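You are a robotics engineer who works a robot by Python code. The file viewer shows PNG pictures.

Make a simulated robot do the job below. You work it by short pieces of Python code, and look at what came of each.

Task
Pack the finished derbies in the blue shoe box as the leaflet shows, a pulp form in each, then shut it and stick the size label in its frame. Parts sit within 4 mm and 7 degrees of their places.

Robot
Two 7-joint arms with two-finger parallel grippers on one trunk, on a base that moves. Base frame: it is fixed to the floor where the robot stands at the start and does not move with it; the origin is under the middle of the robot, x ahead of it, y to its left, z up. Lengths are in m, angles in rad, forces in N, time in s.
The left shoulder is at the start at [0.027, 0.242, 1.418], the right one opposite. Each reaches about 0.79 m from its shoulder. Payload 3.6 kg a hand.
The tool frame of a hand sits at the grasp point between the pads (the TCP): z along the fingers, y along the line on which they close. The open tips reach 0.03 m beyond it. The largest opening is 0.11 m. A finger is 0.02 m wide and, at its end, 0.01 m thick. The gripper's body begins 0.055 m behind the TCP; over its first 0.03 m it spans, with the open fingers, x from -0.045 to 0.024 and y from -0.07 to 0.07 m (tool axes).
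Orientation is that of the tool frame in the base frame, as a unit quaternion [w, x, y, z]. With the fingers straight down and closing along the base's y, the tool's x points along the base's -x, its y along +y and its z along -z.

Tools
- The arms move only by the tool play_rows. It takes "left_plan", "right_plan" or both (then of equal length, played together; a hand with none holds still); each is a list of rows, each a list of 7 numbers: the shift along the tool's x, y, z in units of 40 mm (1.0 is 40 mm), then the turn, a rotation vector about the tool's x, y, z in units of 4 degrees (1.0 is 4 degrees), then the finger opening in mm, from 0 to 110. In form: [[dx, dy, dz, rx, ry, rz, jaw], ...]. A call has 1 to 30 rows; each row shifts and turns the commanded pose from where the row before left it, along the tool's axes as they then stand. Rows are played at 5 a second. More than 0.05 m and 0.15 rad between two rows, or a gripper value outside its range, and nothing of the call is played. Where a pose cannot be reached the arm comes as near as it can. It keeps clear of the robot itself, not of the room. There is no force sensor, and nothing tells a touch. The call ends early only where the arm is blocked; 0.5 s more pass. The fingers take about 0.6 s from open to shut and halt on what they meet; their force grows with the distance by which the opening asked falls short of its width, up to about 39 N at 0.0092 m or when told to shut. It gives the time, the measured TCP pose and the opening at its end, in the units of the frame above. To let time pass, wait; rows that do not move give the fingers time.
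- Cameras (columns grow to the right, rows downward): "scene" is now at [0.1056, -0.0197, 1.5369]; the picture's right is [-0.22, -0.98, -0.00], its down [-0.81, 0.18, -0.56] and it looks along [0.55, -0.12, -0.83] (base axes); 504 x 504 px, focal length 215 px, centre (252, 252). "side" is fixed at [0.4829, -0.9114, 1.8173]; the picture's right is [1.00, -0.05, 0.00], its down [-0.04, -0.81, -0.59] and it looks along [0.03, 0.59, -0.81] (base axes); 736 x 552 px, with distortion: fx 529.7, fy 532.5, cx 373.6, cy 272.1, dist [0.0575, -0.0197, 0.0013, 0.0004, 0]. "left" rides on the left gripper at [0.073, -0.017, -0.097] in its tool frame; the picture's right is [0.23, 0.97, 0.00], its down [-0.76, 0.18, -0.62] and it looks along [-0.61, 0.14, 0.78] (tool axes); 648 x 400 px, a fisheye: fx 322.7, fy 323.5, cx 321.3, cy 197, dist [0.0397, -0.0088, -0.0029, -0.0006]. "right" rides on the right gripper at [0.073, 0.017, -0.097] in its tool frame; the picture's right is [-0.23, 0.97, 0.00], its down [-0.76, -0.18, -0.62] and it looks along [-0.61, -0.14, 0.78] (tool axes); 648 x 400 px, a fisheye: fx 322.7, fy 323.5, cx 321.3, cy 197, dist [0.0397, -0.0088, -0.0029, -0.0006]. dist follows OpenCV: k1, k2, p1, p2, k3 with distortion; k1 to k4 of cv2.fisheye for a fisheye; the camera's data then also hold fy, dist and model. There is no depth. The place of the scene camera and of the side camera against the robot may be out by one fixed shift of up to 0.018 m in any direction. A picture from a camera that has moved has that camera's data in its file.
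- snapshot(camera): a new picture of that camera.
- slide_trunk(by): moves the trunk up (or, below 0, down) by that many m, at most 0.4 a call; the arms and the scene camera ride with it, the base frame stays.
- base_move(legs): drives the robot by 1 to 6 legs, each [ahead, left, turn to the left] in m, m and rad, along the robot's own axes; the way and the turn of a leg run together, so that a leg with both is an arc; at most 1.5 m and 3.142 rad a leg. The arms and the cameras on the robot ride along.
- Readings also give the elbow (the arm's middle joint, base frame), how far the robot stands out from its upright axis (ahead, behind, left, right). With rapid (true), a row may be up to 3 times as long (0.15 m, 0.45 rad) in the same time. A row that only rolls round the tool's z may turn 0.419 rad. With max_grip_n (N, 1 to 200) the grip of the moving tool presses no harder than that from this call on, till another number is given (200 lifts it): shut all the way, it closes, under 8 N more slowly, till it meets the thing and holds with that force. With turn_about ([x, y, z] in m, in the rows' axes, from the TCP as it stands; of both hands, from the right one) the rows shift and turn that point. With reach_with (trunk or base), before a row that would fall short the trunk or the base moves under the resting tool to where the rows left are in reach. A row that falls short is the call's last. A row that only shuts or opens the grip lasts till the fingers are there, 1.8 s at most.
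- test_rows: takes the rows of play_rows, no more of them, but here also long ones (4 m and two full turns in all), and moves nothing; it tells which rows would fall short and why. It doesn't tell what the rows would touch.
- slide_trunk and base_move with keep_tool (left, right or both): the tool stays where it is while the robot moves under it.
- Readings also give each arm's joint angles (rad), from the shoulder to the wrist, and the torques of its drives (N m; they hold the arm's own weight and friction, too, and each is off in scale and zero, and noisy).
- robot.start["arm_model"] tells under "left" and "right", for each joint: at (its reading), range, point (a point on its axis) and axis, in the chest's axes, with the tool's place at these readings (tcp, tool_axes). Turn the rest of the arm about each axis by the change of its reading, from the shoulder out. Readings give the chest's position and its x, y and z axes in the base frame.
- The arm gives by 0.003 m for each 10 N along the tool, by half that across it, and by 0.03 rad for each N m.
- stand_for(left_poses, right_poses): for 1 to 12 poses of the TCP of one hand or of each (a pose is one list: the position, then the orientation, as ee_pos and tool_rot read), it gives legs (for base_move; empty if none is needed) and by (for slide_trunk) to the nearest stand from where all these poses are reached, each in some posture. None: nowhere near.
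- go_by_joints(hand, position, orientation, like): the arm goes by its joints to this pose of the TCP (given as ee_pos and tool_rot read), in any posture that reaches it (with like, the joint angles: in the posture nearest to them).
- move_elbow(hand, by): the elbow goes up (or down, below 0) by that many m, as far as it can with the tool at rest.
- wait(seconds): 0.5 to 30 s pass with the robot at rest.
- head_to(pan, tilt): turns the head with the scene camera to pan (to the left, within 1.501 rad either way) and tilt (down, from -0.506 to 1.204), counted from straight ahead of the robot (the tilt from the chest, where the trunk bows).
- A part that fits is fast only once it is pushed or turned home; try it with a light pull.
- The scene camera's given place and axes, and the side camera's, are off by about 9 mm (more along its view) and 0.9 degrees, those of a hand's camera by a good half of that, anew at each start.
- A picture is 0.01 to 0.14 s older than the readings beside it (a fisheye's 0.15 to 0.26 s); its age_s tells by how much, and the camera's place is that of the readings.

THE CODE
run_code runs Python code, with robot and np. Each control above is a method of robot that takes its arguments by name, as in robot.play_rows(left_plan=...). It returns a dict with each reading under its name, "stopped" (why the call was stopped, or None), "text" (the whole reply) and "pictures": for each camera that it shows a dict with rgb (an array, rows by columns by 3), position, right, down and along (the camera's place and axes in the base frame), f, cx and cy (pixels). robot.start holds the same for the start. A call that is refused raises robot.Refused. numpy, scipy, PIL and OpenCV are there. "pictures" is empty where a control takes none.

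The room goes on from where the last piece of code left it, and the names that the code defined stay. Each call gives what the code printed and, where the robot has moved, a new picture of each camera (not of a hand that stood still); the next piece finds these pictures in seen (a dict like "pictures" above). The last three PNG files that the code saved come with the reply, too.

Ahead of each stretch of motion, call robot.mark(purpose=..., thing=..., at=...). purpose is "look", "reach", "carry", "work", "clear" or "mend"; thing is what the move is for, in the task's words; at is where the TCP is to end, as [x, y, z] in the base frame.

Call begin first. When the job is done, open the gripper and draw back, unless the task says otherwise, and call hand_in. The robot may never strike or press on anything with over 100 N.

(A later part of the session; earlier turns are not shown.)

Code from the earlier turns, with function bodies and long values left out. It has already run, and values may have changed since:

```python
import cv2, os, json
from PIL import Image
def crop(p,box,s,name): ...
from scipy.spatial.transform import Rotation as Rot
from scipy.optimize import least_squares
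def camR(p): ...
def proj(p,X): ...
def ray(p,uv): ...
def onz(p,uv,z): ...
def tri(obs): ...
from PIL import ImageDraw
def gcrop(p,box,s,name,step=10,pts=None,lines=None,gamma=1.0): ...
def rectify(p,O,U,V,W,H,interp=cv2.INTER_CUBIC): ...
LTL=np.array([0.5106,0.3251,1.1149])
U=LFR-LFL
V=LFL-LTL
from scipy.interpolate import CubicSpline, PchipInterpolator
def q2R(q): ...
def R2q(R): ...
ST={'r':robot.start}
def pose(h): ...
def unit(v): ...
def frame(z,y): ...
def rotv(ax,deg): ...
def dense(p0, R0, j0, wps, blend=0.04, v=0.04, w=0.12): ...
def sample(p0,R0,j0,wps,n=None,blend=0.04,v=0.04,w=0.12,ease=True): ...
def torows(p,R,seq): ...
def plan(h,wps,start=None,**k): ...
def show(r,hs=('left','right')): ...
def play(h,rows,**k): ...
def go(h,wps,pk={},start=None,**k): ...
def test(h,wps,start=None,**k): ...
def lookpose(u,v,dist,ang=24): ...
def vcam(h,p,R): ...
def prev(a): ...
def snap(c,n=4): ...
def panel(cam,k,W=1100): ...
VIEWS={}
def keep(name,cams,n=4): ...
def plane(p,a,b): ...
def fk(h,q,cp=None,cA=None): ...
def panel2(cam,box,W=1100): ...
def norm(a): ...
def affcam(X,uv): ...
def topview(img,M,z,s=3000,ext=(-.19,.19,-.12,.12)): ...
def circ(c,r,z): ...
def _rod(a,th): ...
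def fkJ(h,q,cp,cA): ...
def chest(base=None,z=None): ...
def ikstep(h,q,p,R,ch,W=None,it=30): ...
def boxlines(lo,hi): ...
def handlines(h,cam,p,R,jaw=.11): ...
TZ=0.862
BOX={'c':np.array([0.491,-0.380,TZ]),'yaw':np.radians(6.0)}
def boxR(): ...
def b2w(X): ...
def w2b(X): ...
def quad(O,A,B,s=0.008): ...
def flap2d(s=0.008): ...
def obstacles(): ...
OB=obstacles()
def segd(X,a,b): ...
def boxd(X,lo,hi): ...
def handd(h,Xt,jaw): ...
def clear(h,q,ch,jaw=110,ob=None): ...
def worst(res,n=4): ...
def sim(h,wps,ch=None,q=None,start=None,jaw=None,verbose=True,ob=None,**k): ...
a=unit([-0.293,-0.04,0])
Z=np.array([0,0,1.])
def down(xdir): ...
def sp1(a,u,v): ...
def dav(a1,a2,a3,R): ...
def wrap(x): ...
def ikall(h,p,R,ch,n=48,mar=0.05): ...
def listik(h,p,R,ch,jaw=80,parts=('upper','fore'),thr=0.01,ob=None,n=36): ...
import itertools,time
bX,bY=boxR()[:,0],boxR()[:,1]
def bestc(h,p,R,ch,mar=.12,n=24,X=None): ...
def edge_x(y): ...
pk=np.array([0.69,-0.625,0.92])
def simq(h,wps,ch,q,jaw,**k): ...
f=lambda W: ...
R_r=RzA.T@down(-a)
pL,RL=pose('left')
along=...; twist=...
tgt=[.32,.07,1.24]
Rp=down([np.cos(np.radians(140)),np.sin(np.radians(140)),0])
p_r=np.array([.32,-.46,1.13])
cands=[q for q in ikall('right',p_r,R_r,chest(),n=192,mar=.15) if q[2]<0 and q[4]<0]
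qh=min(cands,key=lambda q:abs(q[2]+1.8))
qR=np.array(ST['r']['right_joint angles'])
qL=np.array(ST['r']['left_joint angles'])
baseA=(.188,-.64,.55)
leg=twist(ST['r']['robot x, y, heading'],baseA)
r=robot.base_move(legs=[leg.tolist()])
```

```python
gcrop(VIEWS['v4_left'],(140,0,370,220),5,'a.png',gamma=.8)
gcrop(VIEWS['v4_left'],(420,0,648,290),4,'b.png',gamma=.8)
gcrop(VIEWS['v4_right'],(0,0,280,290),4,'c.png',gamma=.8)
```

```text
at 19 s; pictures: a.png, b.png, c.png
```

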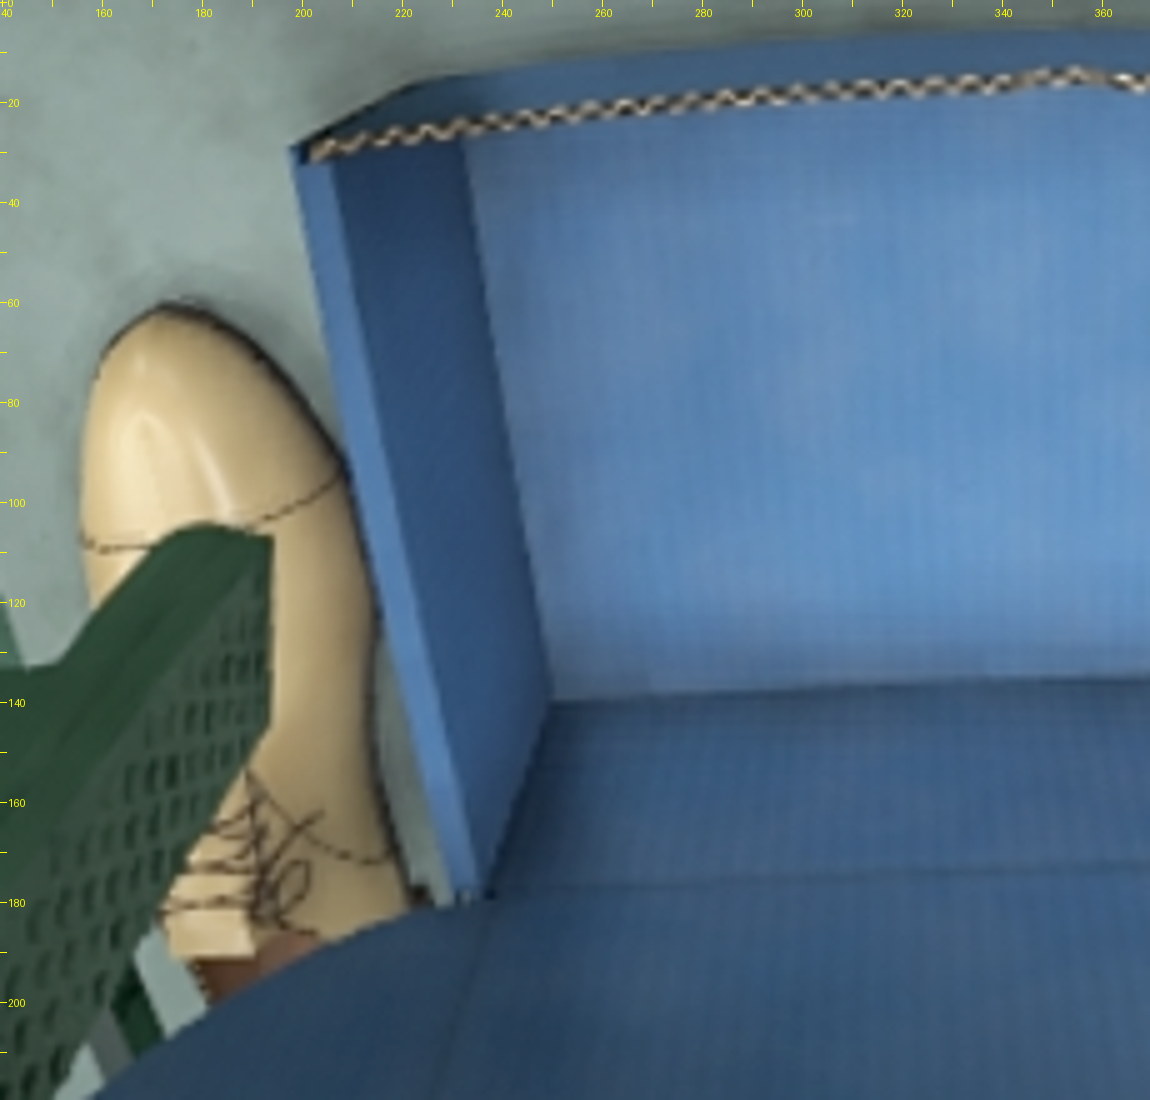

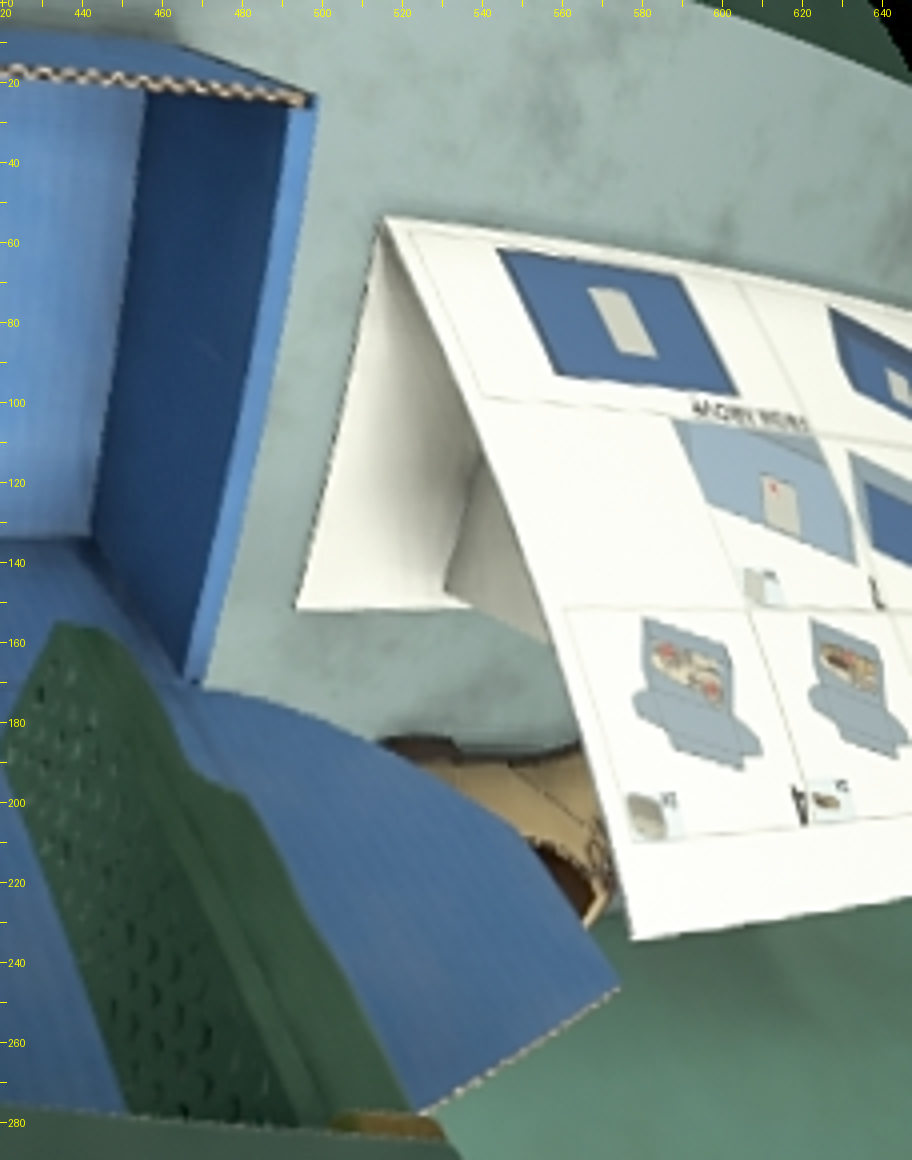

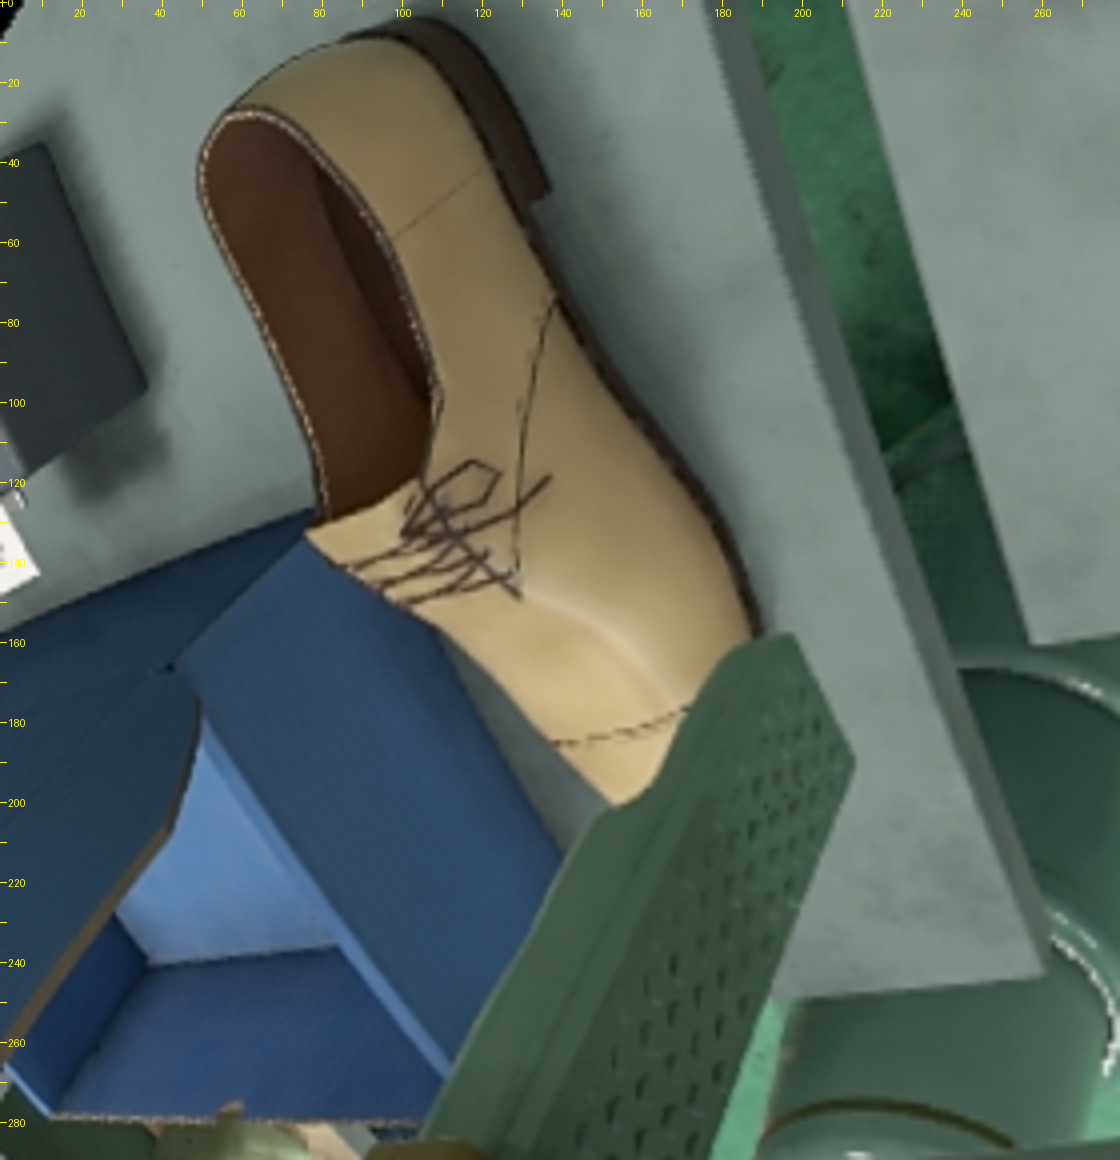

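```python
gcrop(VIEWS['v4_scene'],(110,170,340,355),5.5,'a.png',gamma=.8)
gcrop(VIEWS['v3_right'],(0,0,260,290),4,'b.png',gamma=.8)
gcrop(VIEWS['v3_left'],(170,0,630,290),2.8,'c.png',gamma=.8)
```

```text
at 19 s; pictures: a.png, b.png, c.png
```

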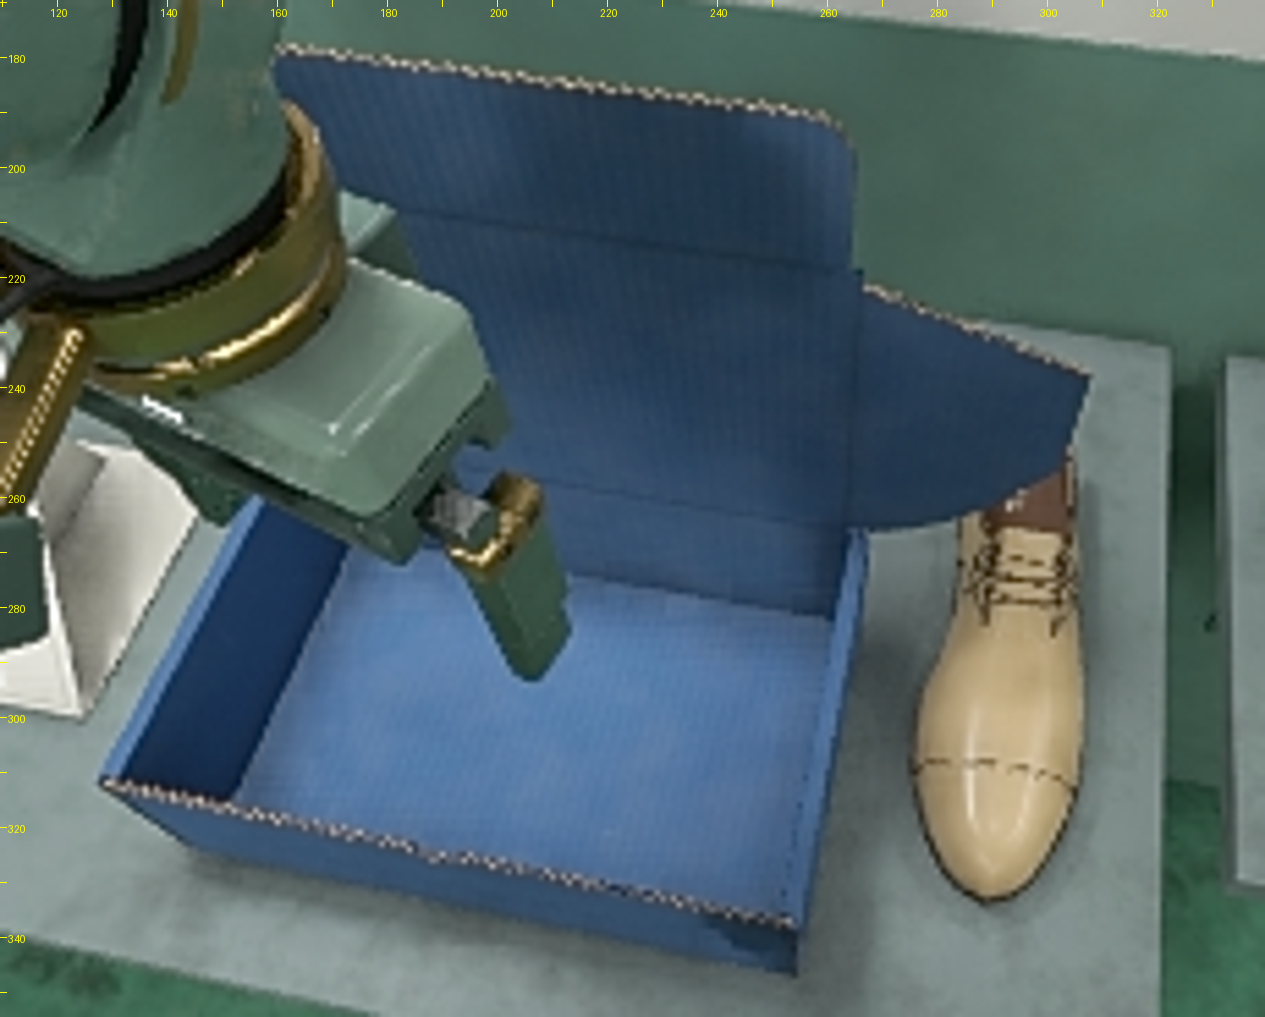

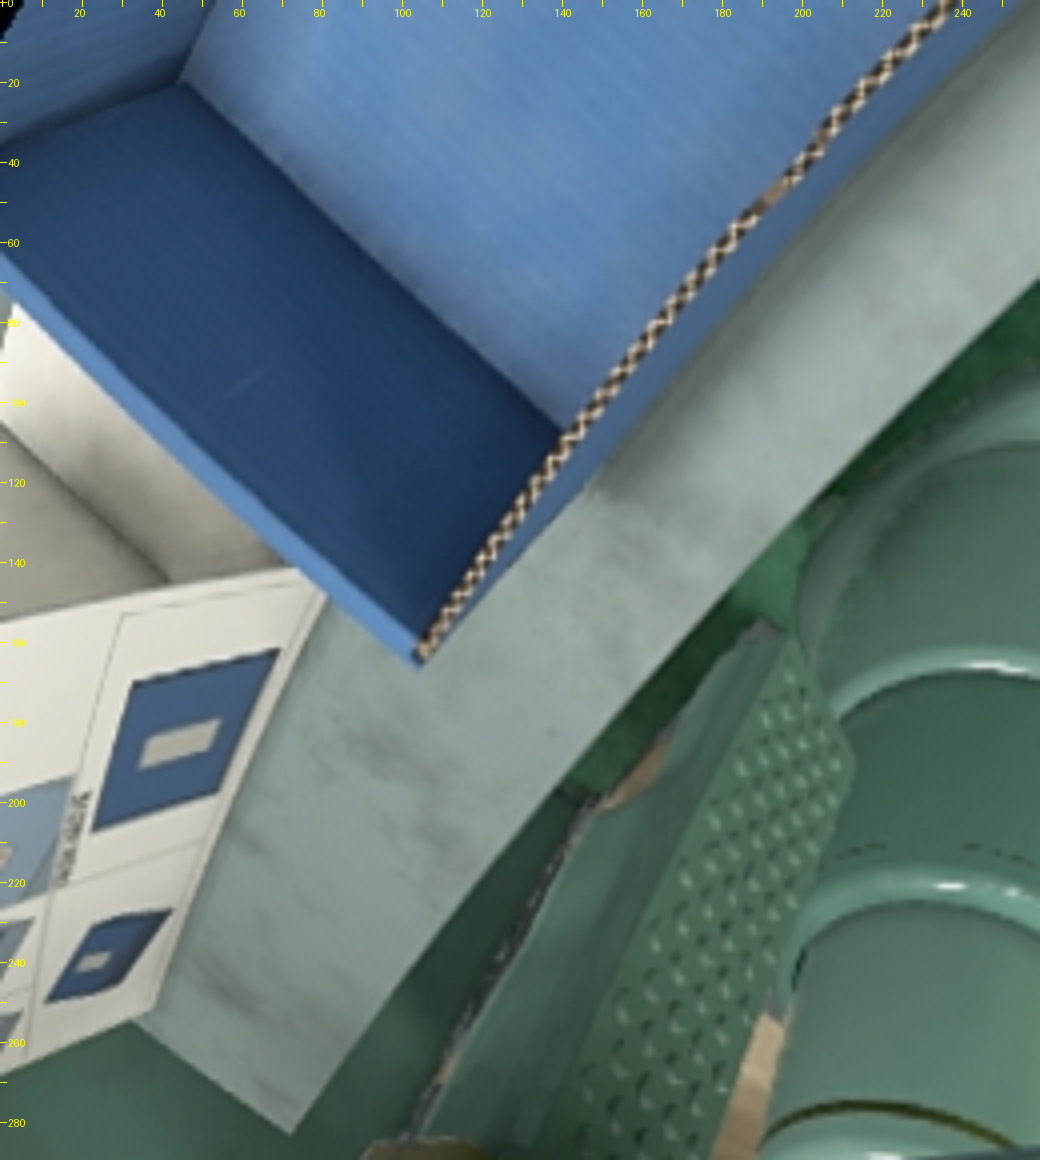

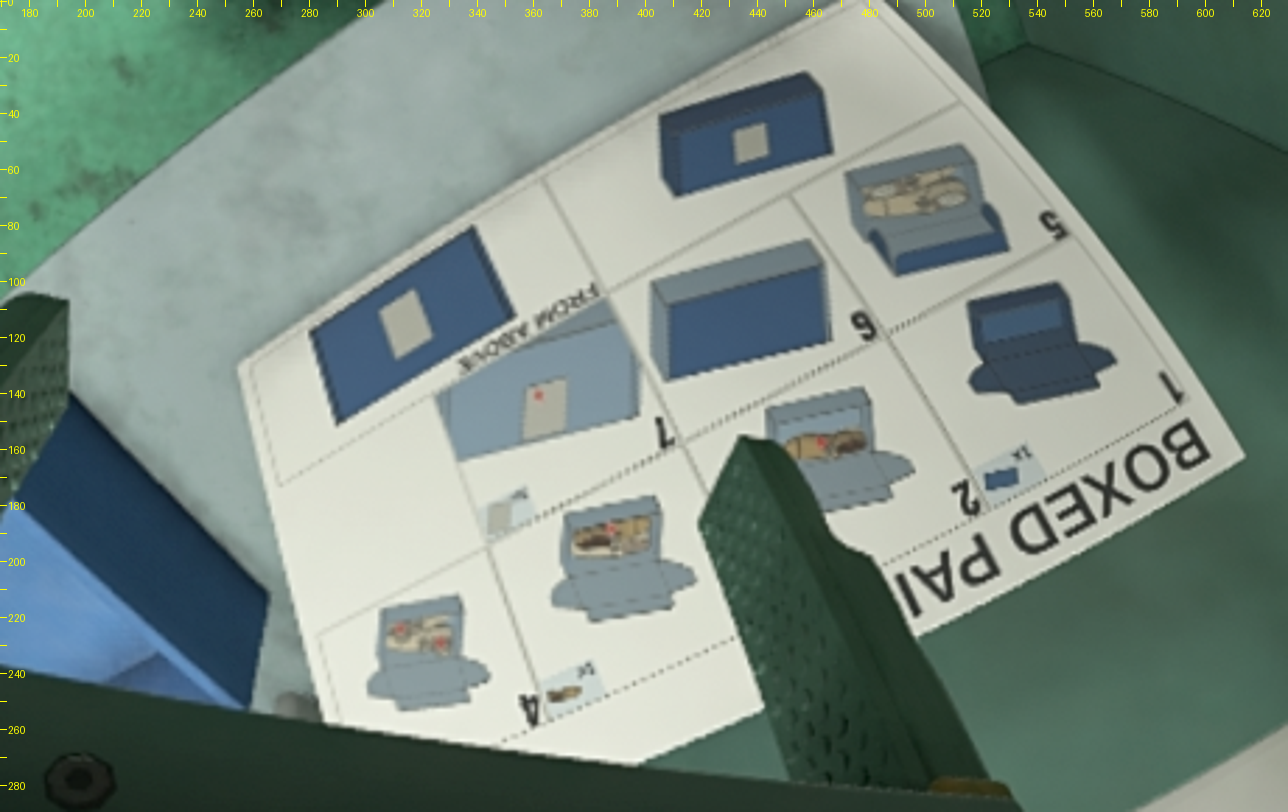

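```python
OBS={
'v0_scene':dict(FLT=(300.3,276),FLO=(294.5,291.5),FRT=(397.5,243.5),FRO=(381,262),BRTi=(357,201.7),BRIb=(345.7,222.3),TabFR=(434,260.5),FlapRtop=(402,155.5),LeafFR=(259.7,287),LeafFL=(133.5,331),LeafTL=(81,243.5),TabFL=(117.5,378.5)),
'v2_scene':dict(BLT=(272,225.5),BLO=(269.5,243.5),BLIb=(284,240.3),LeafTR=(242,201),FlapLtop=(246,194.5),FLT=(300,276),FRT=(397.8,243.5),FLO=(294.5,291.7),BRIb=(345.7,222.3)),
'v4_scene':dict(FLT=(127.3,312),FRT=(255.7,338.3),FRO=(254.3,346.5),FLO=(144,323.3),BRT=(267.3,266),BRIb=(260.5,281.7),LeafFR=(124.5,300.3),FlapRtop=(307.7,238),TabBR=(322.3,232.7)),
'v0_side':dict(FLT=(298.7,243),FRT=(315.3,406),FRO=(320.3,429),BRT=(439.5,386.5),BRO=(434,412),BLT=(399,230.7),BLIb=(397,266.5),TabBR=(612.5,497),TabFL=(265.5,115),LeafFR=(326.5,236.3),LeafFL=(306.5,123),LeafTL=(358.3,26.5),LeafTR=(392.5,142),FlapRtop=(468,399),FlapLtop=(395,141),LeafBase=(398.5,227)),
'v0_right':dict(FRO=(421.5,171),FRT=(442,220),FLO=(601,122.5),FLT=(642,157.5),TabFR=(295,172)),
'v0_left':dict(FLO=(197,33.5),FLT=(162.5,53),BLO=(205.5,166),BRIb=(47.5,153.5),LeafFR=(268.5,78.5)),
'v3_right':dict(FLT=(104,166.7),BLIb=(44.5,19.5),TabFL=(72,283),LeafFL=(38.5,251.5)),
'v3_left':dict(LeafFR=(254,130.5),LeafTL=(614.5,162),BLO=(265.3,212.5)),
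'v4_left':dict(FRT=(197.3,29),FRO=(222,16.5),BRIb=(249.7,140),FLT=(498.5,23),FLO=(465,10.5),BLIb=(442,133.7),LeafFR=(515.5,53.3),LeafTR=(577.5,234.3),LeafBase=(493.3,151.5),FlapLtop=(574.5,246.5),BLT=(470.3,170),BRT=(229.5,178.5)),
'v4_right':dict(TabFR=(260.5,242.7),FLIb=(36,240.7),FLT=(12.5,279.5),BRT=(43,166.5)),
}
# leaflet patches
Wl,Hl=840,600
def lrect(v): return cv2.cvtColor(rectify(VIEWS[v],LTL,U,V,Wl,Hl),cv2.COLOR_RGB2GRAY).astype(np.float32)
ref=lrect('v3_left')
cent={'pA':(.745,.85),'pB':(.25,.84),'p5':(.14,.55),'p6':(.39,.55),'p7':(.62,.55),'p1':(.14,.29),'p3':(.62,.29),'p4':(.86,.29),'pT':(.13,.07)}
vis={'v0_left':('pA','pB','p5','p1','p3','p4'),'v1_left':('p3','p1','p5'),'v2_left':('p5','p6'),'v3_left':tuple(cent),'v4_left':('pA','p4'),'v3_right':('pA','pB'),'v0_scene':('pA','pB','p5','p6','p1','pT'),'v2_scene':('pA','p7','p3','p4','pT'),'v0_side':('pA','pB','p5','p6','p7','p1','p3','p4'),'v4_scene':()}
for v,ks in vis.items():
    im=lrect(v)
    for k in ks:
        u0,v0=int(cent[k][0]*Wl),int(cent[k][1]*Hl); r_=55 if k!='pT' else 30
        T=ref[v0-r_:v0+r_,u0-r_:u0+r_]; m=45; pad=cv2.copyMakeBorder(im,m,m,m,m,cv2.BORDER_REPLICATE)
        res=cv2.matchTemplate(pad[v0-r_:v0+r_+2*m,u0-r_:u0+r_+2*m],T,cv2.TM_CCOEFF_NORMED); _,mx,_,loc=cv2.minMaxLoc(res)
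        Wm=np.array([[1,0,u0-r_+loc[0]-m],[0,1,v0-r_+loc[1]-m]],np.float32)
        try: cc,Wm=cv2.findTransformECC(T,im,Wm,cv2.MOTION_AFFINE,(3,100,1e-5),None,5)
        except Exception as e: print(v,k,'fail'); continue
        c=Wm@[r_,r_,1]
        if cc>.9: OBS.setdefault(v,{})[k]=tuple(proj(VIEWS[v],LTL+(c[0]+.5)/Wl*U+(c[1]+.5)/Hl*V)[0])
        else: print(v,k,round(cc,2))
FING={'left':[((1,-1),(194,106.5)),((-1,-1),(193.5,144)),((1,1),(432.7,155.3)),((-1,1),(418.7,185.5))],'right':[((1,1),(446.7,107.5)),((-1,1),(447.3,147)),((1,-1),(197.3,158)),((-1,-1),(213,189.5))]}
STAND={'v0':0,'v1':0,'v2':0,'v3':0,'v4':1}
def boxpt(n,b):
    cx,cy,yaw,tz,L,Wd,H,ts,tf,tb=b
    y=(-1 if n[0]=='F' else 1); x=(-1 if n[1]=='L' else 1); k=n[2:]
    X={'T':(x*L/2,y*Wd/2,H),'O':(x*L/2,y*Wd/2,0),'Ti':(x*(L/2-ts),y*(Wd/2-tf),H),'Ib':(x*(L/2-ts),y*(Wd/2-tf),tb)}[k]
    return np.array([cx+np.sin(yaw)*X[0]+np.cos(yaw)*X[1],cy-np.cos(yaw)*X[0]+np.sin(yaw)*X[1],tz+X[2]])
isbox=lambda n:len(n)<=4 and n[0] in 'FB' and n[1] in 'LR' and n[2:] in('T','O','Ti','Ib')
CAL={c:np.zeros(6) for c in('left','right','scene','side')}; SERR={0:np.zeros(3)}; VERR={}
def ccam(v,cal=None,serr=None,verr=None):
    q=VIEWS[v] if isinstance(v,str) else v; c=q['cam']; d=(cal or CAL)[c]; A=camR(q); pos=q['position']+A.T@d[:3]; A=Rot.from_rotvec(d[3:]).as_matrix().T@A
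    e=(VERR if verr is None else verr).get(v) if isinstance(v,str) else None
    if e is not None: pos=pos+e[:3]; A=A@Rot.from_rotvec(e[3:]).as_matrix().T
    if c!='side' and isinstance(v,str):
        s=(serr or SERR).get(STAND.get(v.split('_')[0],max(STAND.values())))
        if s is not None:
            Rz=_rod(Z,s[2]); o=np.array([.5,-.4,0]); pos=Rz@(pos-o)+o+[s[0],s[1],0]; A=A@Rz.T
    r=dict(q); r['position']=pos; r['right'],r['down'],r['along']=A; return r
PT={}; BP=np.array([.491,-.38,np.radians(6),.862,.35,.212,.111,.008,.003,.003])
def bundle(verbose=True):
    global BP,FP
    names=sorted({n for o in OBS.values() for n in o if not isbox(n)})
    for n in names:
        if n not in PT: PT[n]=tri([(ccam(v),o[n]) for v,o in OBS.items() if n in o])[0]
    vs=[v for v in OBS if VIEWS[v]['cam']!='side']; ss=sorted({STAND[v.split('_')[0]] for v in OBS}-{0}); cs=list(CAL)
    x0=np.r_[np.concatenate([CAL[c] for c in cs]),BP,[.01,.03],np.concatenate([SERR.get(s,np.zeros(3)) for s in ss]),np.concatenate([VERR.get(v,np.zeros(6)) for v in vs]),np.concatenate([PT[n] for n in names])]
    def un(x):
        cal={c:x[6*i:6*i+6] for i,c in enumerate(cs)}; b=x[24:34]; fp=x[34:36]; k=36
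        se={s:x[k+3*i:k+3*i+3] for i,s in enumerate(ss)}; se[0]=np.zeros(3); k+=3*len(ss)
        ve={v:x[k+6*i:k+6*i+6] for i,v in enumerate(vs)}; k+=6*len(vs)
        return cal,b,fp,se,ve,{n:x[k+3*i:k+3*i+3] for i,n in enumerate(names)}
    def res(x,det=False):
        cal,b,fp,se,ve,pt=un(x); out=[];D={}
        for v,o in OBS.items():
            e=proj(ccam(v,cal,se,ve),[boxpt(n,b) if isbox(n) else pt[n] for n in o])-np.array(list(o.values())); out.append(e.ravel()/.6); D[v]=dict(zip(o,e))
        for h,fo in FING.items():
            v=VIEWS['v0_'+h]; c=ccam(v,cal); e=proj(c,[v['tp']+v['tR']@[s[0]*fp[0],s[1]*.055,fp[1]] for s,_ in fo])-np.array([u for _,u in fo]); out.append(e.ravel()/1.2); D['fing'+h]=dict(enumerate(e))
        for c in cs: out.append(cal[c]/np.repeat({'left':(.004,.007),'right':(.004,.007),'scene':(.012,.012),'side':(.012,.012)}[c],3))
        out.append((fp-[.01,.03])/.0007); out.append((b[7:]-[.008,.003,.003])/[.002,.0007,.0007])
        for s in ss: out.append(se[s]/[.008,.008,.01])
        for v in vs: out.append(ve[v]/np.repeat((.0008,.002),3))
        for n in names:
            if n.startswith('Tab'): out.append([(pt[n][2]-b[3])/.0005])
        return D if det else np.concatenate(out)
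    s=least_squares(res,x0,loss='soft_l1',f_scale=2,x_scale=.005); cal,BP,FP,se,ve,pt=un(s.x)
    CAL.update(cal);SERR.update(se);VERR.update(ve);PT.update(pt)
    if verbose:
        for c in cs: print(c,(CAL[c][:3]*1000).round(1),np.degrees(CAL[c][3:]).round(2))
        print('box',BP,np.degrees(BP[2]),'fing',FP,'stands',SERR)
        for v,d in res(s.x,True).items():
            E=np.array(list(d.values())); print(v,'rms %.2f'%np.sqrt((E**2).mean()),{k:e.round(1).tolist() for k,e in d.items() if np.abs(e).max()>1.2})
        sd_=np.sqrt(np.diag(np.linalg.inv(s.jac.T@s.jac))); print('sd box',sd_[24:34],'sd cal',sd_[:12])
t0=time.time(); bundle(); print(time.time()-t0)
print({k:v.round(4) for k,v in PT.items() if k[0]!='p'})
```

```text
v3_right pB 0.43
v0_side p5 0.86
left [3.6 2.3 1.5] [0.02 0.21 0.21]
right [-2.  -1.1  7.3] [-0.35  0.51 -0.26]
scene [-12.7  -6.8   5.5] [0.07 0.04 0.92]
side [10.4 -2.3 -3.9] [-0.17  0.05 -0.22]
box [ 0.5018 -0.3761  0.112   0.8528  0.3552  0.2141  0.1123  0.0114  0.0038
  0.003 ] 6.41913868940864 fing [0.0094 0.0285] stands {0: array([0., 0., 0.]), 1: array([ 0.0019, -0.0007, -0.0033])}
v0_scene rms 0.69 {'p6': [-3.2, -0.2]}
v2_scene rms 2.17 {'BLIb': [-10.8, 3.4]}
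v4_scene rms 0.59 {'BRIb': [1.9, 0.7]}
v0_side rms 0.48 {'p6': [1.3, -1.5]}
v0_right rms 0.33 {}
v0_left rms 0.41 {'BLO': [0.1, -1.3]}
v3_right rms 0.46 {}
v3_left rms 1.19 {'p6': [5.8, -0.3]}
v4_left rms 0.46 {'FLO': [-1.5, -0.1]}
v4_right rms 0.69 {'FLIb': [1.5, 0.2]}
v1_left rms 0.21 {}
v2_left rms 0.72 {}
fingleft rms 0.76 {3: [-1.7, 0.2]}
fingright rms 0.52 {}
sd box [0.0009 0.0008 0.0023 0.0016 0.0008 0.0006 0.0008 0.0008 0.0006 0.0006] sd cal [0.0005 0.0008 0.001  0.0026 0.0022 0.0021 0.0005 0.0008 0.001  0.0026
 0.0021 0.0019]
5.92183518409729
{'FlapLtop': array([ 0.5791, -0.0987,  1.1296]), 'FlapRtop': array([ 0.6393, -0.6308,  1.1288]), 'LeafBase': array([ 0.5958, -0.1038,  0.8825]), 'LeafFL': array([0.3691, 0.3141, 0.8535]), 'LeafFR': array([ 0.4237, -0.1032,  0.8538]), 'LeafTL': array([0.521 , 0.3349, 1.1146]), 'LeafTR': array([ 0.5748, -0.084 ,  1.1132]), 'TabBR': array([ 0.9146, -0.7021,  0.8529]), 'TabFL': array([0.2502, 0.3501, 0.8527]), 'TabFR': array([ 0.3753, -0.7605,  0.8523])}
at 19 s; pictures: none, as the robot has not moved
```

```python
del OBS['v2_scene']['BLIb']
for o in OBS.values(): o.pop('p6',None)
SH={'TongueL':{'v0_side':(469,454.5),'v4_right':(104.5,118.5),'v4_left':(173.5,190.5),'v4_scene':(303,266)},
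'TongueR':{'v0_side':(463.5,429.5),'v4_right':(75.5,131.5),'v4_left':(190.3,191),'v4_scene':(290.5,266)},
'StayL':{'v0_side':(438,461.5),'v4_right':(129.7,149),'v4_scene':(301,285)},
'StayR':{'v0_side':(432.7,439),'v4_left':(188.7,153.5),'v4_scene':(288.7,283.3)},
'LaceL':{'v0_side':(456,473),'v4_right':(137,118.7)},
'HeelTop':{'v0_side':(528.5,433),'v4_right':(56,27.5)},
'HeelBlk':{'v0_side':(491,474.5),'v4_right':(137.3,47)},
'Toe':{'v0_side':(357,474.5),'v4_left':(174,60),'v4_scene':(289.5,333.7)},
'QuartL':{'v0_side':(477,474.5),'v4_right':(138.5,73.5)},
'Notch':{'v0_side':(477,459.3),'v4_right':(109.5,96)}}
for k in ('TongueL','TongueR','StayL','StayR'):
    for v,uv in SH[k].items(): OBS[v]['sL'+k]=uv
bundle()
def setbox():
    global TZ,OB,bX,bY
    TZ=BP[3]; BOX['c']=np.array([BP[0],BP[1],BP[3]]); BOX['yaw']=BP[2]; bX,bY=boxR()[:,0],boxR()[:,1]
setbox()
SP={}
for k,o in SH.items():
    SP[k],e=tri([(ccam(v),uv) for v,uv in o.items()]); print(k,SP[k],round(SP[k][2]-TZ,4),e)
print(w2b(PT['FlapLtop']),w2b(PT['FlapRtop']))
```

```text
left [3.4 1.9 2.3] [0.05 0.22 0.26]
right [-2.1 -1.3  7.7] [-0.31  0.54 -0.29]
scene [-11.8  -5.7   6.6] [0.11 0.03 0.94]
side [10.  -3.1 -3. ] [-0.22  0.03 -0.31]
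box [ 0.5012 -0.376   0.1125  0.8522  0.3548  0.2141  0.1125  0.0107  0.0038
  0.0027] 6.4443956910817795 fing [0.0094 0.029 ] stands {0: array([0., 0., 0.]), 1: array([ 0.0012, -0.0002, -0.0023])}
v0_scene rms 0.40 {}
v2_scene rms 0.33 {}
v4_scene rms 0.75 {'BRIb': [2.0, 0.8], 'sLTongueL': [0.1, 2.3]}
v0_side rms 0.38 {}
v0_right rms 0.30 {}
v0_left rms 0.38 {'BLO': [0.1, -1.3]}
v3_right rms 0.37 {}
v3_left rms 0.17 {}
v4_left rms 0.61 {'FLO': [-1.7, -0.0], 'sLTongueL': [-1.5, -1.7]}
v4_right rms 0.61 {'FLIb': [1.5, 0.1]}
v1_left rms 0.21 {}
v2_left rms 0.08 {}
fingleft rms 0.58 {3: [-1.2, 0.2]}
fingright rms 0.49 {}
sd box [0.0009 0.0008 0.0022 0.0014 0.0008 0.0006 0.0008 0.0007 0.0006 0.0007] sd cal [0.0005 0.0007 0.0009 0.0025 0.0022 0.002  0.0005 0.0007 0.0009 0.0026
 0.002  0.0019]
TongueL [ 0.6671 -0.6481  0.9466] 0.0944 [[1.8, -1.1], [-2.6, -0.9], [-1.3, -0.3], [0.1, 1.5]]
TongueR [ 0.6593 -0.6105  0.9539] 0.1017 [[-0.5, -0.6], [0.6, 0.2], [0.8, -0.9], [0.8, -0.6]]
StayL [ 0.6152 -0.6536  0.9273] 0.0751 [[0.2, 0.4], [0.1, 0.3], [-0.2, -0.1]]
StayR [ 0.6107 -0.6158  0.9244] 0.0722 [[-0.1, 0.4], [-0.1, 0.3], [-0.2, -0.0]]
LaceL [ 0.6449 -0.6676  0.9114] 0.0592 [[0.2, -0.2], [0.4, 0.1]]
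HeelTop [ 0.7722 -0.6149  0.9346] 0.0824 [[0.3, -0.1], [0.4, 0.3]]
HeelBlk [ 0.716  -0.6566  0.8501] -0.0021 [[0.0, 0.0], [0.1, 0.0]]
Toe [ 0.4801 -0.6506  0.8559] 0.0037 [[-0.0, 1.8], [-1.7, 0.5], [-1.7, -0.4]]
QuartL [ 0.6871 -0.6611  0.8708] 0.0186 [[-0.0, 0.1], [-0.1, -0.0]]
Notch [ 0.6812 -0.6504  0.9235] 0.0713 [[0.4, -0.4], [0.8, 0.3]]
[-0.2661  0.1073  0.2773] [0.2681 0.1081 0.2762]
at 19 s; pictures: none, as the robot has not moved
```

```python
LTL0,U0,V0=LTL.copy(),U.copy(),V.copy()
def obstacles(lid=True):
    L,Wd,H=BP[4:7]; hx,hy=L/2,Wd/2; f=flap2d(); O={}
    if lid: O['lid']=b2w(np.vstack([quad((-.166,hy,H),(.332,0,0),(0,0,.29))]+[np.c_[s*(.167+f[:,0]),np.full(len(f),hy),H+f[:,1]] for s in(-1,1)]))
    O['box']=b2w(np.vstack([quad((-hx,s*(hy-.003),0),(2*hx,0,0),(0,0,H)) for s in(-1,1)]+[quad((x,-hy,0),(0,2*hy,0),(0,0,H)) for x in(-hx,-hx+.01,hx-.01,hx)]))
    T=PT['LeafTL'];Uu=PT['LeafTR']-T
    O['leaf']=np.vstack([quad(T,Uu,PT['LeafFL']-T,.012),quad(T,Uu,PT['LeafBase']-PT['LeafTR'],.012)])
    O['wall']=quad((.79,.45,.86),(.168,-1.5,0),(0,0,.7),.03)
    O['post']=np.vstack([quad((.09,.41,.8),(0.025,.0,0),(0,0,.9),.012),quad((.115,.41,.8),(0,.03,0),(0,0,.9),.012)])
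    O['table']=quad(PT['TabFL'],PT['TabFR']-PT['TabFL'],PT['TabBR']-PT['TabFR'],.015)
    return O
OB=obstacles()
def edge_x(y): return .25+(.35-y)*.1126
a=unit((SP['StayL']+SP['StayR'])/2*[1,1,0]-SP['HeelTop']*[1,1,0]); print(a,np.degrees(np.arctan2(-a[1],-a[0])),np.degrees(np.arctan2(*(SP['HeelTop']-SP['Toe'])[[1,0]])))
lf=np.cross(Z,a)
for tilt in (0,6,10):
    Rg=rotv(lf,-tilt)@down(-a); pk=SP['HeelTop']+a*.078; pk[2]=TZ+.058; print(tilt,pk,Rg[:,2])
    sim('right',[([.715,-.67,1.07],Rg),(pk-Rg[:,2]*.08,None),(pk,None)])
```

```text
[-0.9924 -0.1232  0.    ] 7.0790307266246115 6.957370093319377
0 [ 0.6948 -0.6246  0.9102] [ 0.  0. -1.]
12 rows err 0.0001 lim 0.04 dq 0.14 q [ 0.62  0.47 -0.96  1.19 -2.82  1.56  0.5 ] elbow [ 0.55  -0.857  1.194] [('fore-lid', -0.004, 11), ('wrist-lid', -0.003, 11), ('body-lid', 0.011, 9), ('flange-lid', 0.02, 9), ('fing-table', 0.028, 11)]
6 [ 0.6948 -0.6246  0.9102] [-0.1037 -0.0129 -0.9945]
12 rows err 0.0001 lim 0.12 dq 0.15 q [ 0.66  0.44 -0.95  1.08 -2.74  1.62  0.39] elbow [ 0.555 -0.842  1.199] [('fore-lid', 0.008, 11), ('wrist-lid', 0.017, 11), ('body-lid', 0.023, 9), ('fing-table', 0.027, 11), ('flange-lid', 0.035, 11)]
10 [ 0.6948 -0.6246  0.9102] [-0.1723 -0.0214 -0.9848]
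12 rows err 0.0001 lim 0.17 dq 0.16 q [ 0.69  0.41 -0.95  0.99 -2.7   1.66  0.32] elbow [ 0.559 -0.831  1.203] [('fore-lid', 0.015, 11), ('fing-table', 0.027, 11), ('body-lid', 0.029, 10), ('wrist-lid', 0.031, 11), ('flange-lid', 0.043, 11)]
at 19 s; pictures: none, as the robot has not moved
```

```python
Rg=rotv(lf,-7)@down(-a); hv=np.array([.722,-.655,1.05])
sim('right',[(hv,Rg)])
robot.mark(purpose='reach',thing='left derby',at=pk.tolist())
r=go('right',[(hv,Rg)])
STAND['v5']=1; keep('v5',('right','scene','side','left'))
gcrop(VIEWS['v5_right'],(100,0,480,290),3.2,'a.png',gamma=.8)
```

```text
8 rows err 0.0001 lim 0.19 dq 0.15 q [ 0.83  0.7  -0.98  1.45 -2.67  1.97  0.35] elbow [ 0.598 -0.9    1.261] [('body-lid', 0.045, 7), ('fing-lid', 0.06, 5), ('flange-lid', 0.069, 7), ('cam-wall', 0.078, 7), ('wrist-lid', 0.093, 7)]
t 21.7 stopped: None base [0.1891, -0.6513, 0.54] chest [0.1948, -0.6466, 1.423]
right [0.7236, -0.6557, 1.0522] [0.004, 0.996, 0.064, -0.059] open 0.1097 elbow [0.607, -0.9032, 1.2778] q [0.909, 0.735, -1.101, 1.443, -2.55, 1.885, 0.414] tq [13.09, 4.01, 5.91, 3.2, 0.13, 0.04, 0.0]
at 22 s; pictures: scene, right, side, a.png
```

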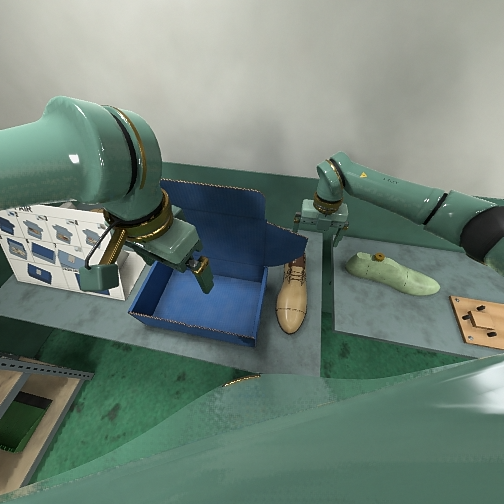

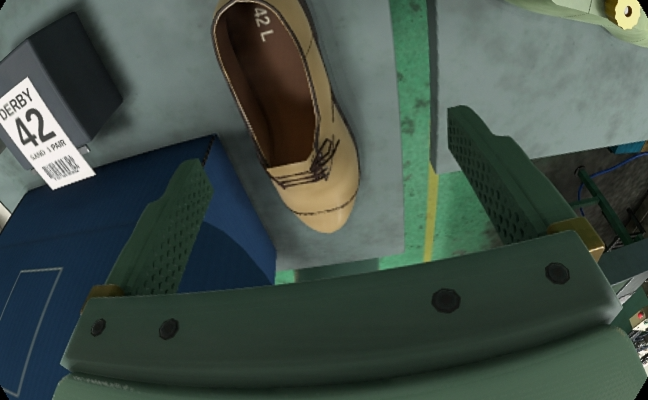

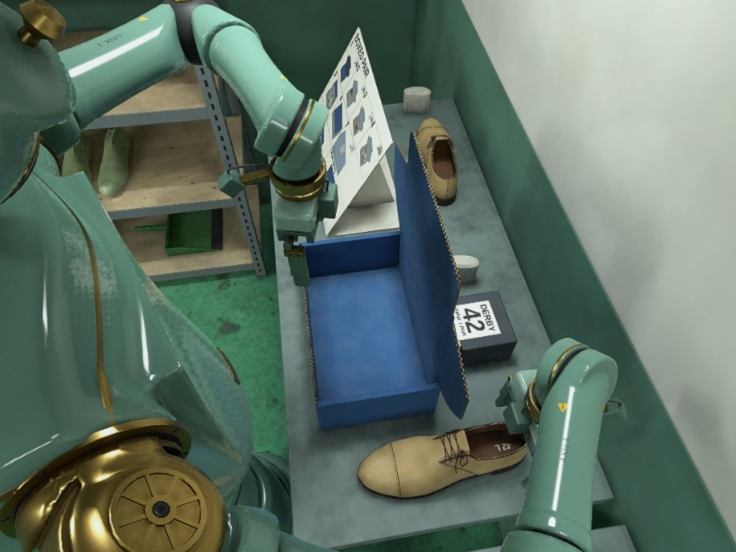

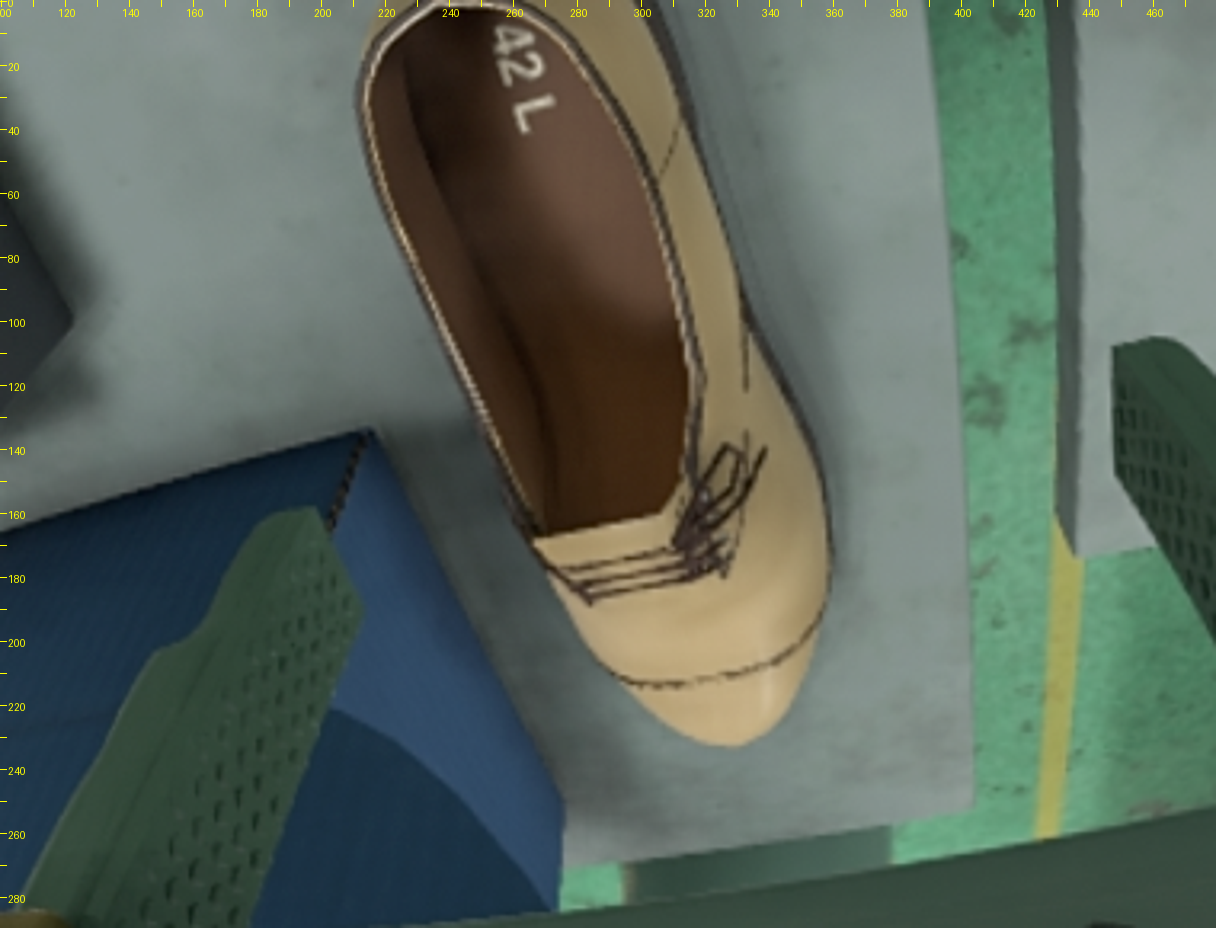

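```python
OBS['v5_right']=dict(BRO=(216.3,133),TabFR=(403.5,251.5),sLTongueR=(266.5,167.7),sLStayL=(326,180.5))
for v in('v0_side','v4_right','v4_left','v4_scene'): OBS[v].pop('sLTongueL',None)
OBS['v5_right']['sLLace']=(338.7,139.3); OBS['v4_right']['sLLace']=(137,118.7); OBS['v0_side']['sLLace']=(456,473)
bundle(); setbox(); OB=obstacles()
COL={'v5_right':[(262,159),(257,148),(247,127),(235,98),(223,70),(216,48),(213.5,32),(216,20),(223,11),(235,2.5),(247,0.7),(260,3),(272,10),(284,21),(295,38),(304,58),(311,83),(315,103),(317.5,119)],
'v4_right':[(79,115),(75,101),(68,85),(59,68),(52,54),(49.5,45),(51,36),(56,29),(62,28),(69,29),(77,35),(85,44),(92,54),(99,66),(105,82),(109.5,96)],
'v0_side':[(470,428.5),(475,427),(490,423.5),(503,421.7),(515,421.7),(523,425),(528,431),(528.5,438),(525,444),(518,449),(508,454),(497,457),(487,458.7),(477,459.3)]}
O_=SP['HeelTop']*[1,1,0]+[0,0,TZ]; Rs=np.stack([a,lf,Z],1)
c0=np.array([[.105,-.022,.085],[.09,-.025,.072],[.065,-.028,.07],[.035,-.027,.073],[.012,-.017,.079],[0,0,.082],[.012,.017,.079],[.035,.027,.073],[.065,.027,.07],[.095,.024,.072]])
def curve(c,n=300): return CubicSpline(np.arange(len(c)),c,bc_type='natural')(np.linspace(0,len(c)-1,n))
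def cdist(C,uv):
    uv=np.array(uv,float); A=C[:-1];D=C[1:]-A; t=np.clip(((uv[:,None]-A)*D).sum(2)/np.maximum((D*D).sum(1),1e-12),0,1); E=uv[:,None]-A-t[...,None]*D; d=np.linalg.norm(E,axis=2); i=d.argmin(1); k=np.arange(len(uv))
    return d[k,i]*np.sign(D[i,0]*E[k,i,1]-D[i,1]*E[k,i,0])
def rs(x):
    c=x.reshape(-1,3); C=curve(c)@Rs.T+O_
    return np.concatenate([cdist(proj(ccam(v),C),uv) for v,uv in COL.items()]+[(x-c0.ravel())/.01])
s=least_squares(rs,c0.ravel(),x_scale=.003); colL=s.x.reshape(-1,3); print(colL,np.sqrt((s.fun**2).mean()))
for k in('sLTongueR','sLStayL','sLStayR','sLLace'): print(k,(PT[k]-O_)@Rs)
X,e=tri([(ccam('v5_right'),(305.5,160.5)),(ccam('v4_right'),(99,124)),(ccam('v4_left'),(173.5,190.5))]); print('tongueL',(X-O_)@Rs,e)
gcrop(VIEWS['v4_right'],(60,90,150,170),10,'a.png',gamma=.8,pts=proj(ccam('v4_right'),[X]))
```

```text
left [3.4 2.  2.3] [0.04 0.25 0.22]
right [-2.2 -1.5  7.6] [-0.42  0.58 -0.27]
scene [-11.5  -5.6   6.6] [ 0.13 -0.01  0.9 ]
side [ 9.8 -2.2 -2.3] [-0.18  0.04 -0.34]
box [ 0.5016 -0.376   0.1134  0.8519  0.3548  0.214   0.1128  0.0106  0.0037
  0.0027] 6.495495269752968 fing [0.0094 0.0289] stands {0: array([0., 0., 0.]), 1: array([ 0.0013, -0.0004, -0.0023])}
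v0_scene rms 0.40 {}
v2_scene rms 0.34 {}
v4_scene rms 0.65 {'BRIb': [2.1, 0.9], 'sLTongueR': [1.3, -0.7]}
v0_side rms 0.37 {}
v0_right rms 0.28 {}
v0_left rms 0.40 {'BLO': [0.2, -1.4]}
v3_right rms 0.36 {}
v3_left rms 0.17 {}
v4_left rms 0.49 {'FLO': [-1.7, -0.1]}
v4_right rms 0.52 {'FLIb': [1.5, -0.0]}
v1_left rms 0.21 {}
v2_left rms 0.08 {}
v5_right rms 0.34 {}
fingleft rms 0.59 {3: [-1.3, 0.3]}
fingright rms 0.51 {}
sd box [0.0009 0.0008 0.0022 0.0014 0.0007 0.0006 0.0007 0.0007 0.0006 0.0006] sd cal [0.0005 0.0007 0.0009 0.0025 0.0021 0.002  0.0004 0.0007 0.0009 0.0025
 0.0019 0.0019]
[[ 0.1143 -0.023   0.089 ]
 [ 0.0927 -0.0292  0.0721]
 [ 0.0634 -0.0313  0.0676]
 [ 0.0339 -0.029   0.0732]
 [ 0.0099 -0.0212  0.0785]
 [ 0.0006 -0.0007  0.0819]
 [ 0.0123  0.0162  0.0784]
 [ 0.0358  0.0244  0.0748]
 [ 0.0648  0.0265  0.0714]
 [ 0.0991  0.0245  0.0741]] 0.3412048779497721
sLTongueR [ 0.1113 -0.017   0.1039]
sLStayL [0.1607 0.0182 0.0751]
sLStayR [ 0.1601 -0.0195  0.073 ]
sLLace [0.1328 0.0356 0.0582]
tongueL [0.1129 0.0136 0.1006] [[2.3, -2.7], [-2.5, 1.2], [-0.2, -0.9]]
at 22 s; pictures: a.png
```

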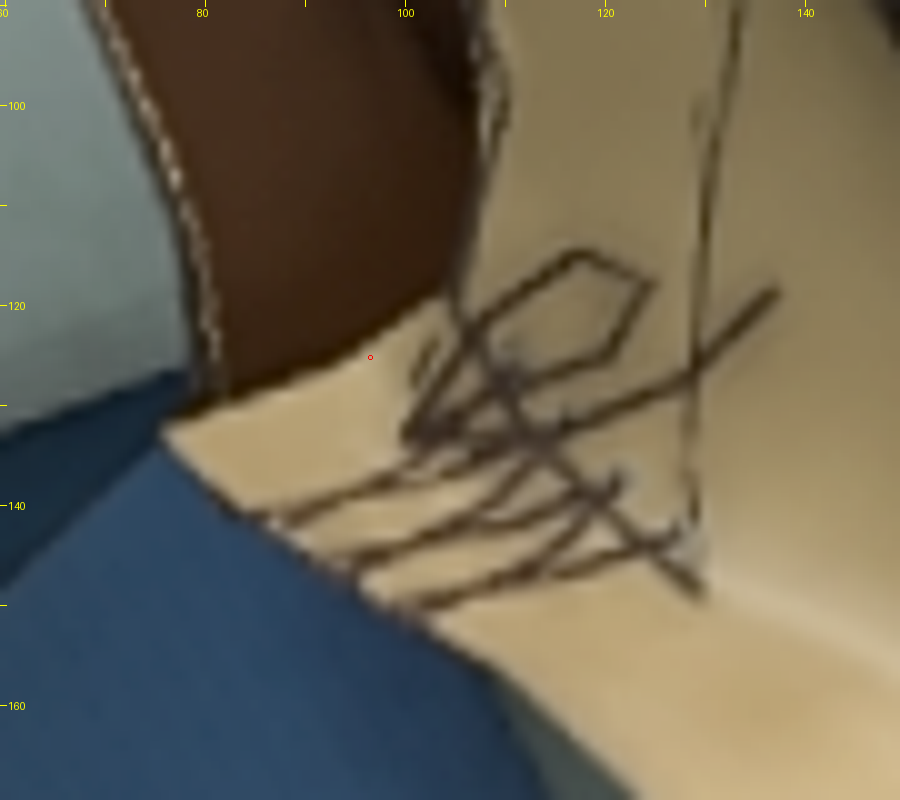

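```python
def unp(v,uvs,z): 
    z=np.broadcast_to(z,len(uvs)); return (np.array([onz(ccam(v),u,TZ+zz) for u,zz in zip(uvs,z)])-O_)@Rs
o1=unp('v0_side',[(356.8,474),(358.5,481),(363,486.5),(372,492),(385,496.3),(402,498.8),(415,498),(428,495),(442,489),(456,482),(468,478),(478,476)],[.008,.007,.005,.003,.001,0,0,0,.002,.006,.011,.014])
o2=unp('v0_side',[(491,474.5),(503,472),(514,468),(522,461),(526.5,453)],0)
o3=unp('v4_left',[(165,65),(174,59.5),(182,61),(190,68),(198,78),(205,88),(215.5,125),(214.5,140),(216,158),(219,171),(222,178)],[.01,.007,.005,.003,.002,0,0,.003,.009,.013,.014])
o4=unp('v4_scene',[(289.5,334),(283,331),(278,323),(275.3,312),(276,300),(279,290),(296,331),(302,322),(306,310),(306.7,298)],[.007,.006,.004,.003,.003,.005,.007,.006,.006,.006])
o5=unp('v4_right',[(100,4),(107,3.5),(116,8),(125,20),(132,34),(137.3,47),(150,90),(165,110),(178,130),(186,148)],[0,0,0,0,0,0,.01,.004,0,0])
o6=unp('v0_right',[(378,211),(366,217),(358,232),(357,248),(392,216),(404,230),(411,250)],[.007,.006,.006,.006,.005,.003,.002])
import matplotlib; matplotlib.use('Agg'); import matplotlib.pyplot as plt
plt.figure(figsize=(12,5.5))
for o in(o1,o2,o3,o4,o5,o6): plt.plot(o[:,0],o[:,1],'o')
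C=curve(colL); plt.plot(C[:,0],C[:,1],'k'); plt.axis('equal'); plt.grid(); plt.savefig('a.png'); plt.close()
```

```text
Traceback (most recent call last):
  File "code39", line 10, in <module>
    import matplotlib; matplotlib.use('Agg'); import matplotlib.pyplot as plt
    ^^^^^^^^^^^^^^^^^
ModuleNotFoundError: No module named 'matplotlib'
at 22 s; pictures: none, as the robot has not moved
```

```python
def plot2(sets,ext,s=3600,name='a.png',lines=()):
    im=Image.new('RGB',(int((ext[1]-ext[0])*s),int((ext[3]-ext[2])*s)),'white'); d=ImageDraw.Draw(im)
    f=lambda p:((p[0]-ext[0])*s,(ext[3]-p[1])*s)
    for x in np.arange(np.ceil(ext[0]*50)/50,ext[1],.02): d.line([f((x,ext[2])),f((x,ext[3]))],fill=(220,220,220)); d.text(f((x,ext[3])),'%.2f'%x,fill='black')
    for y in np.arange(np.ceil(ext[2]*50)/50,ext[3],.02): d.line([f((ext[0],y)),f((ext[1],y))],fill=(220,220,220)); d.text(f((ext[0],y)),'%.2f'%y,fill='black')
    for o,c in zip(sets,['red','orange','blue','green','purple','cyan','brown','magenta']):
        for p in o: x,y=f(p); d.ellipse([x-4,y-4,x+4,y+4],fill=c)
    for L in lines: d.line([f(p) for p in L],fill='black')
    im.save(name)
plot2([o1,o2,o3,o4,o5,o6],(-.03,.32,-.075,.075),lines=[curve(colL)])
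```

```text
at 22 s; pictures: a.png
```

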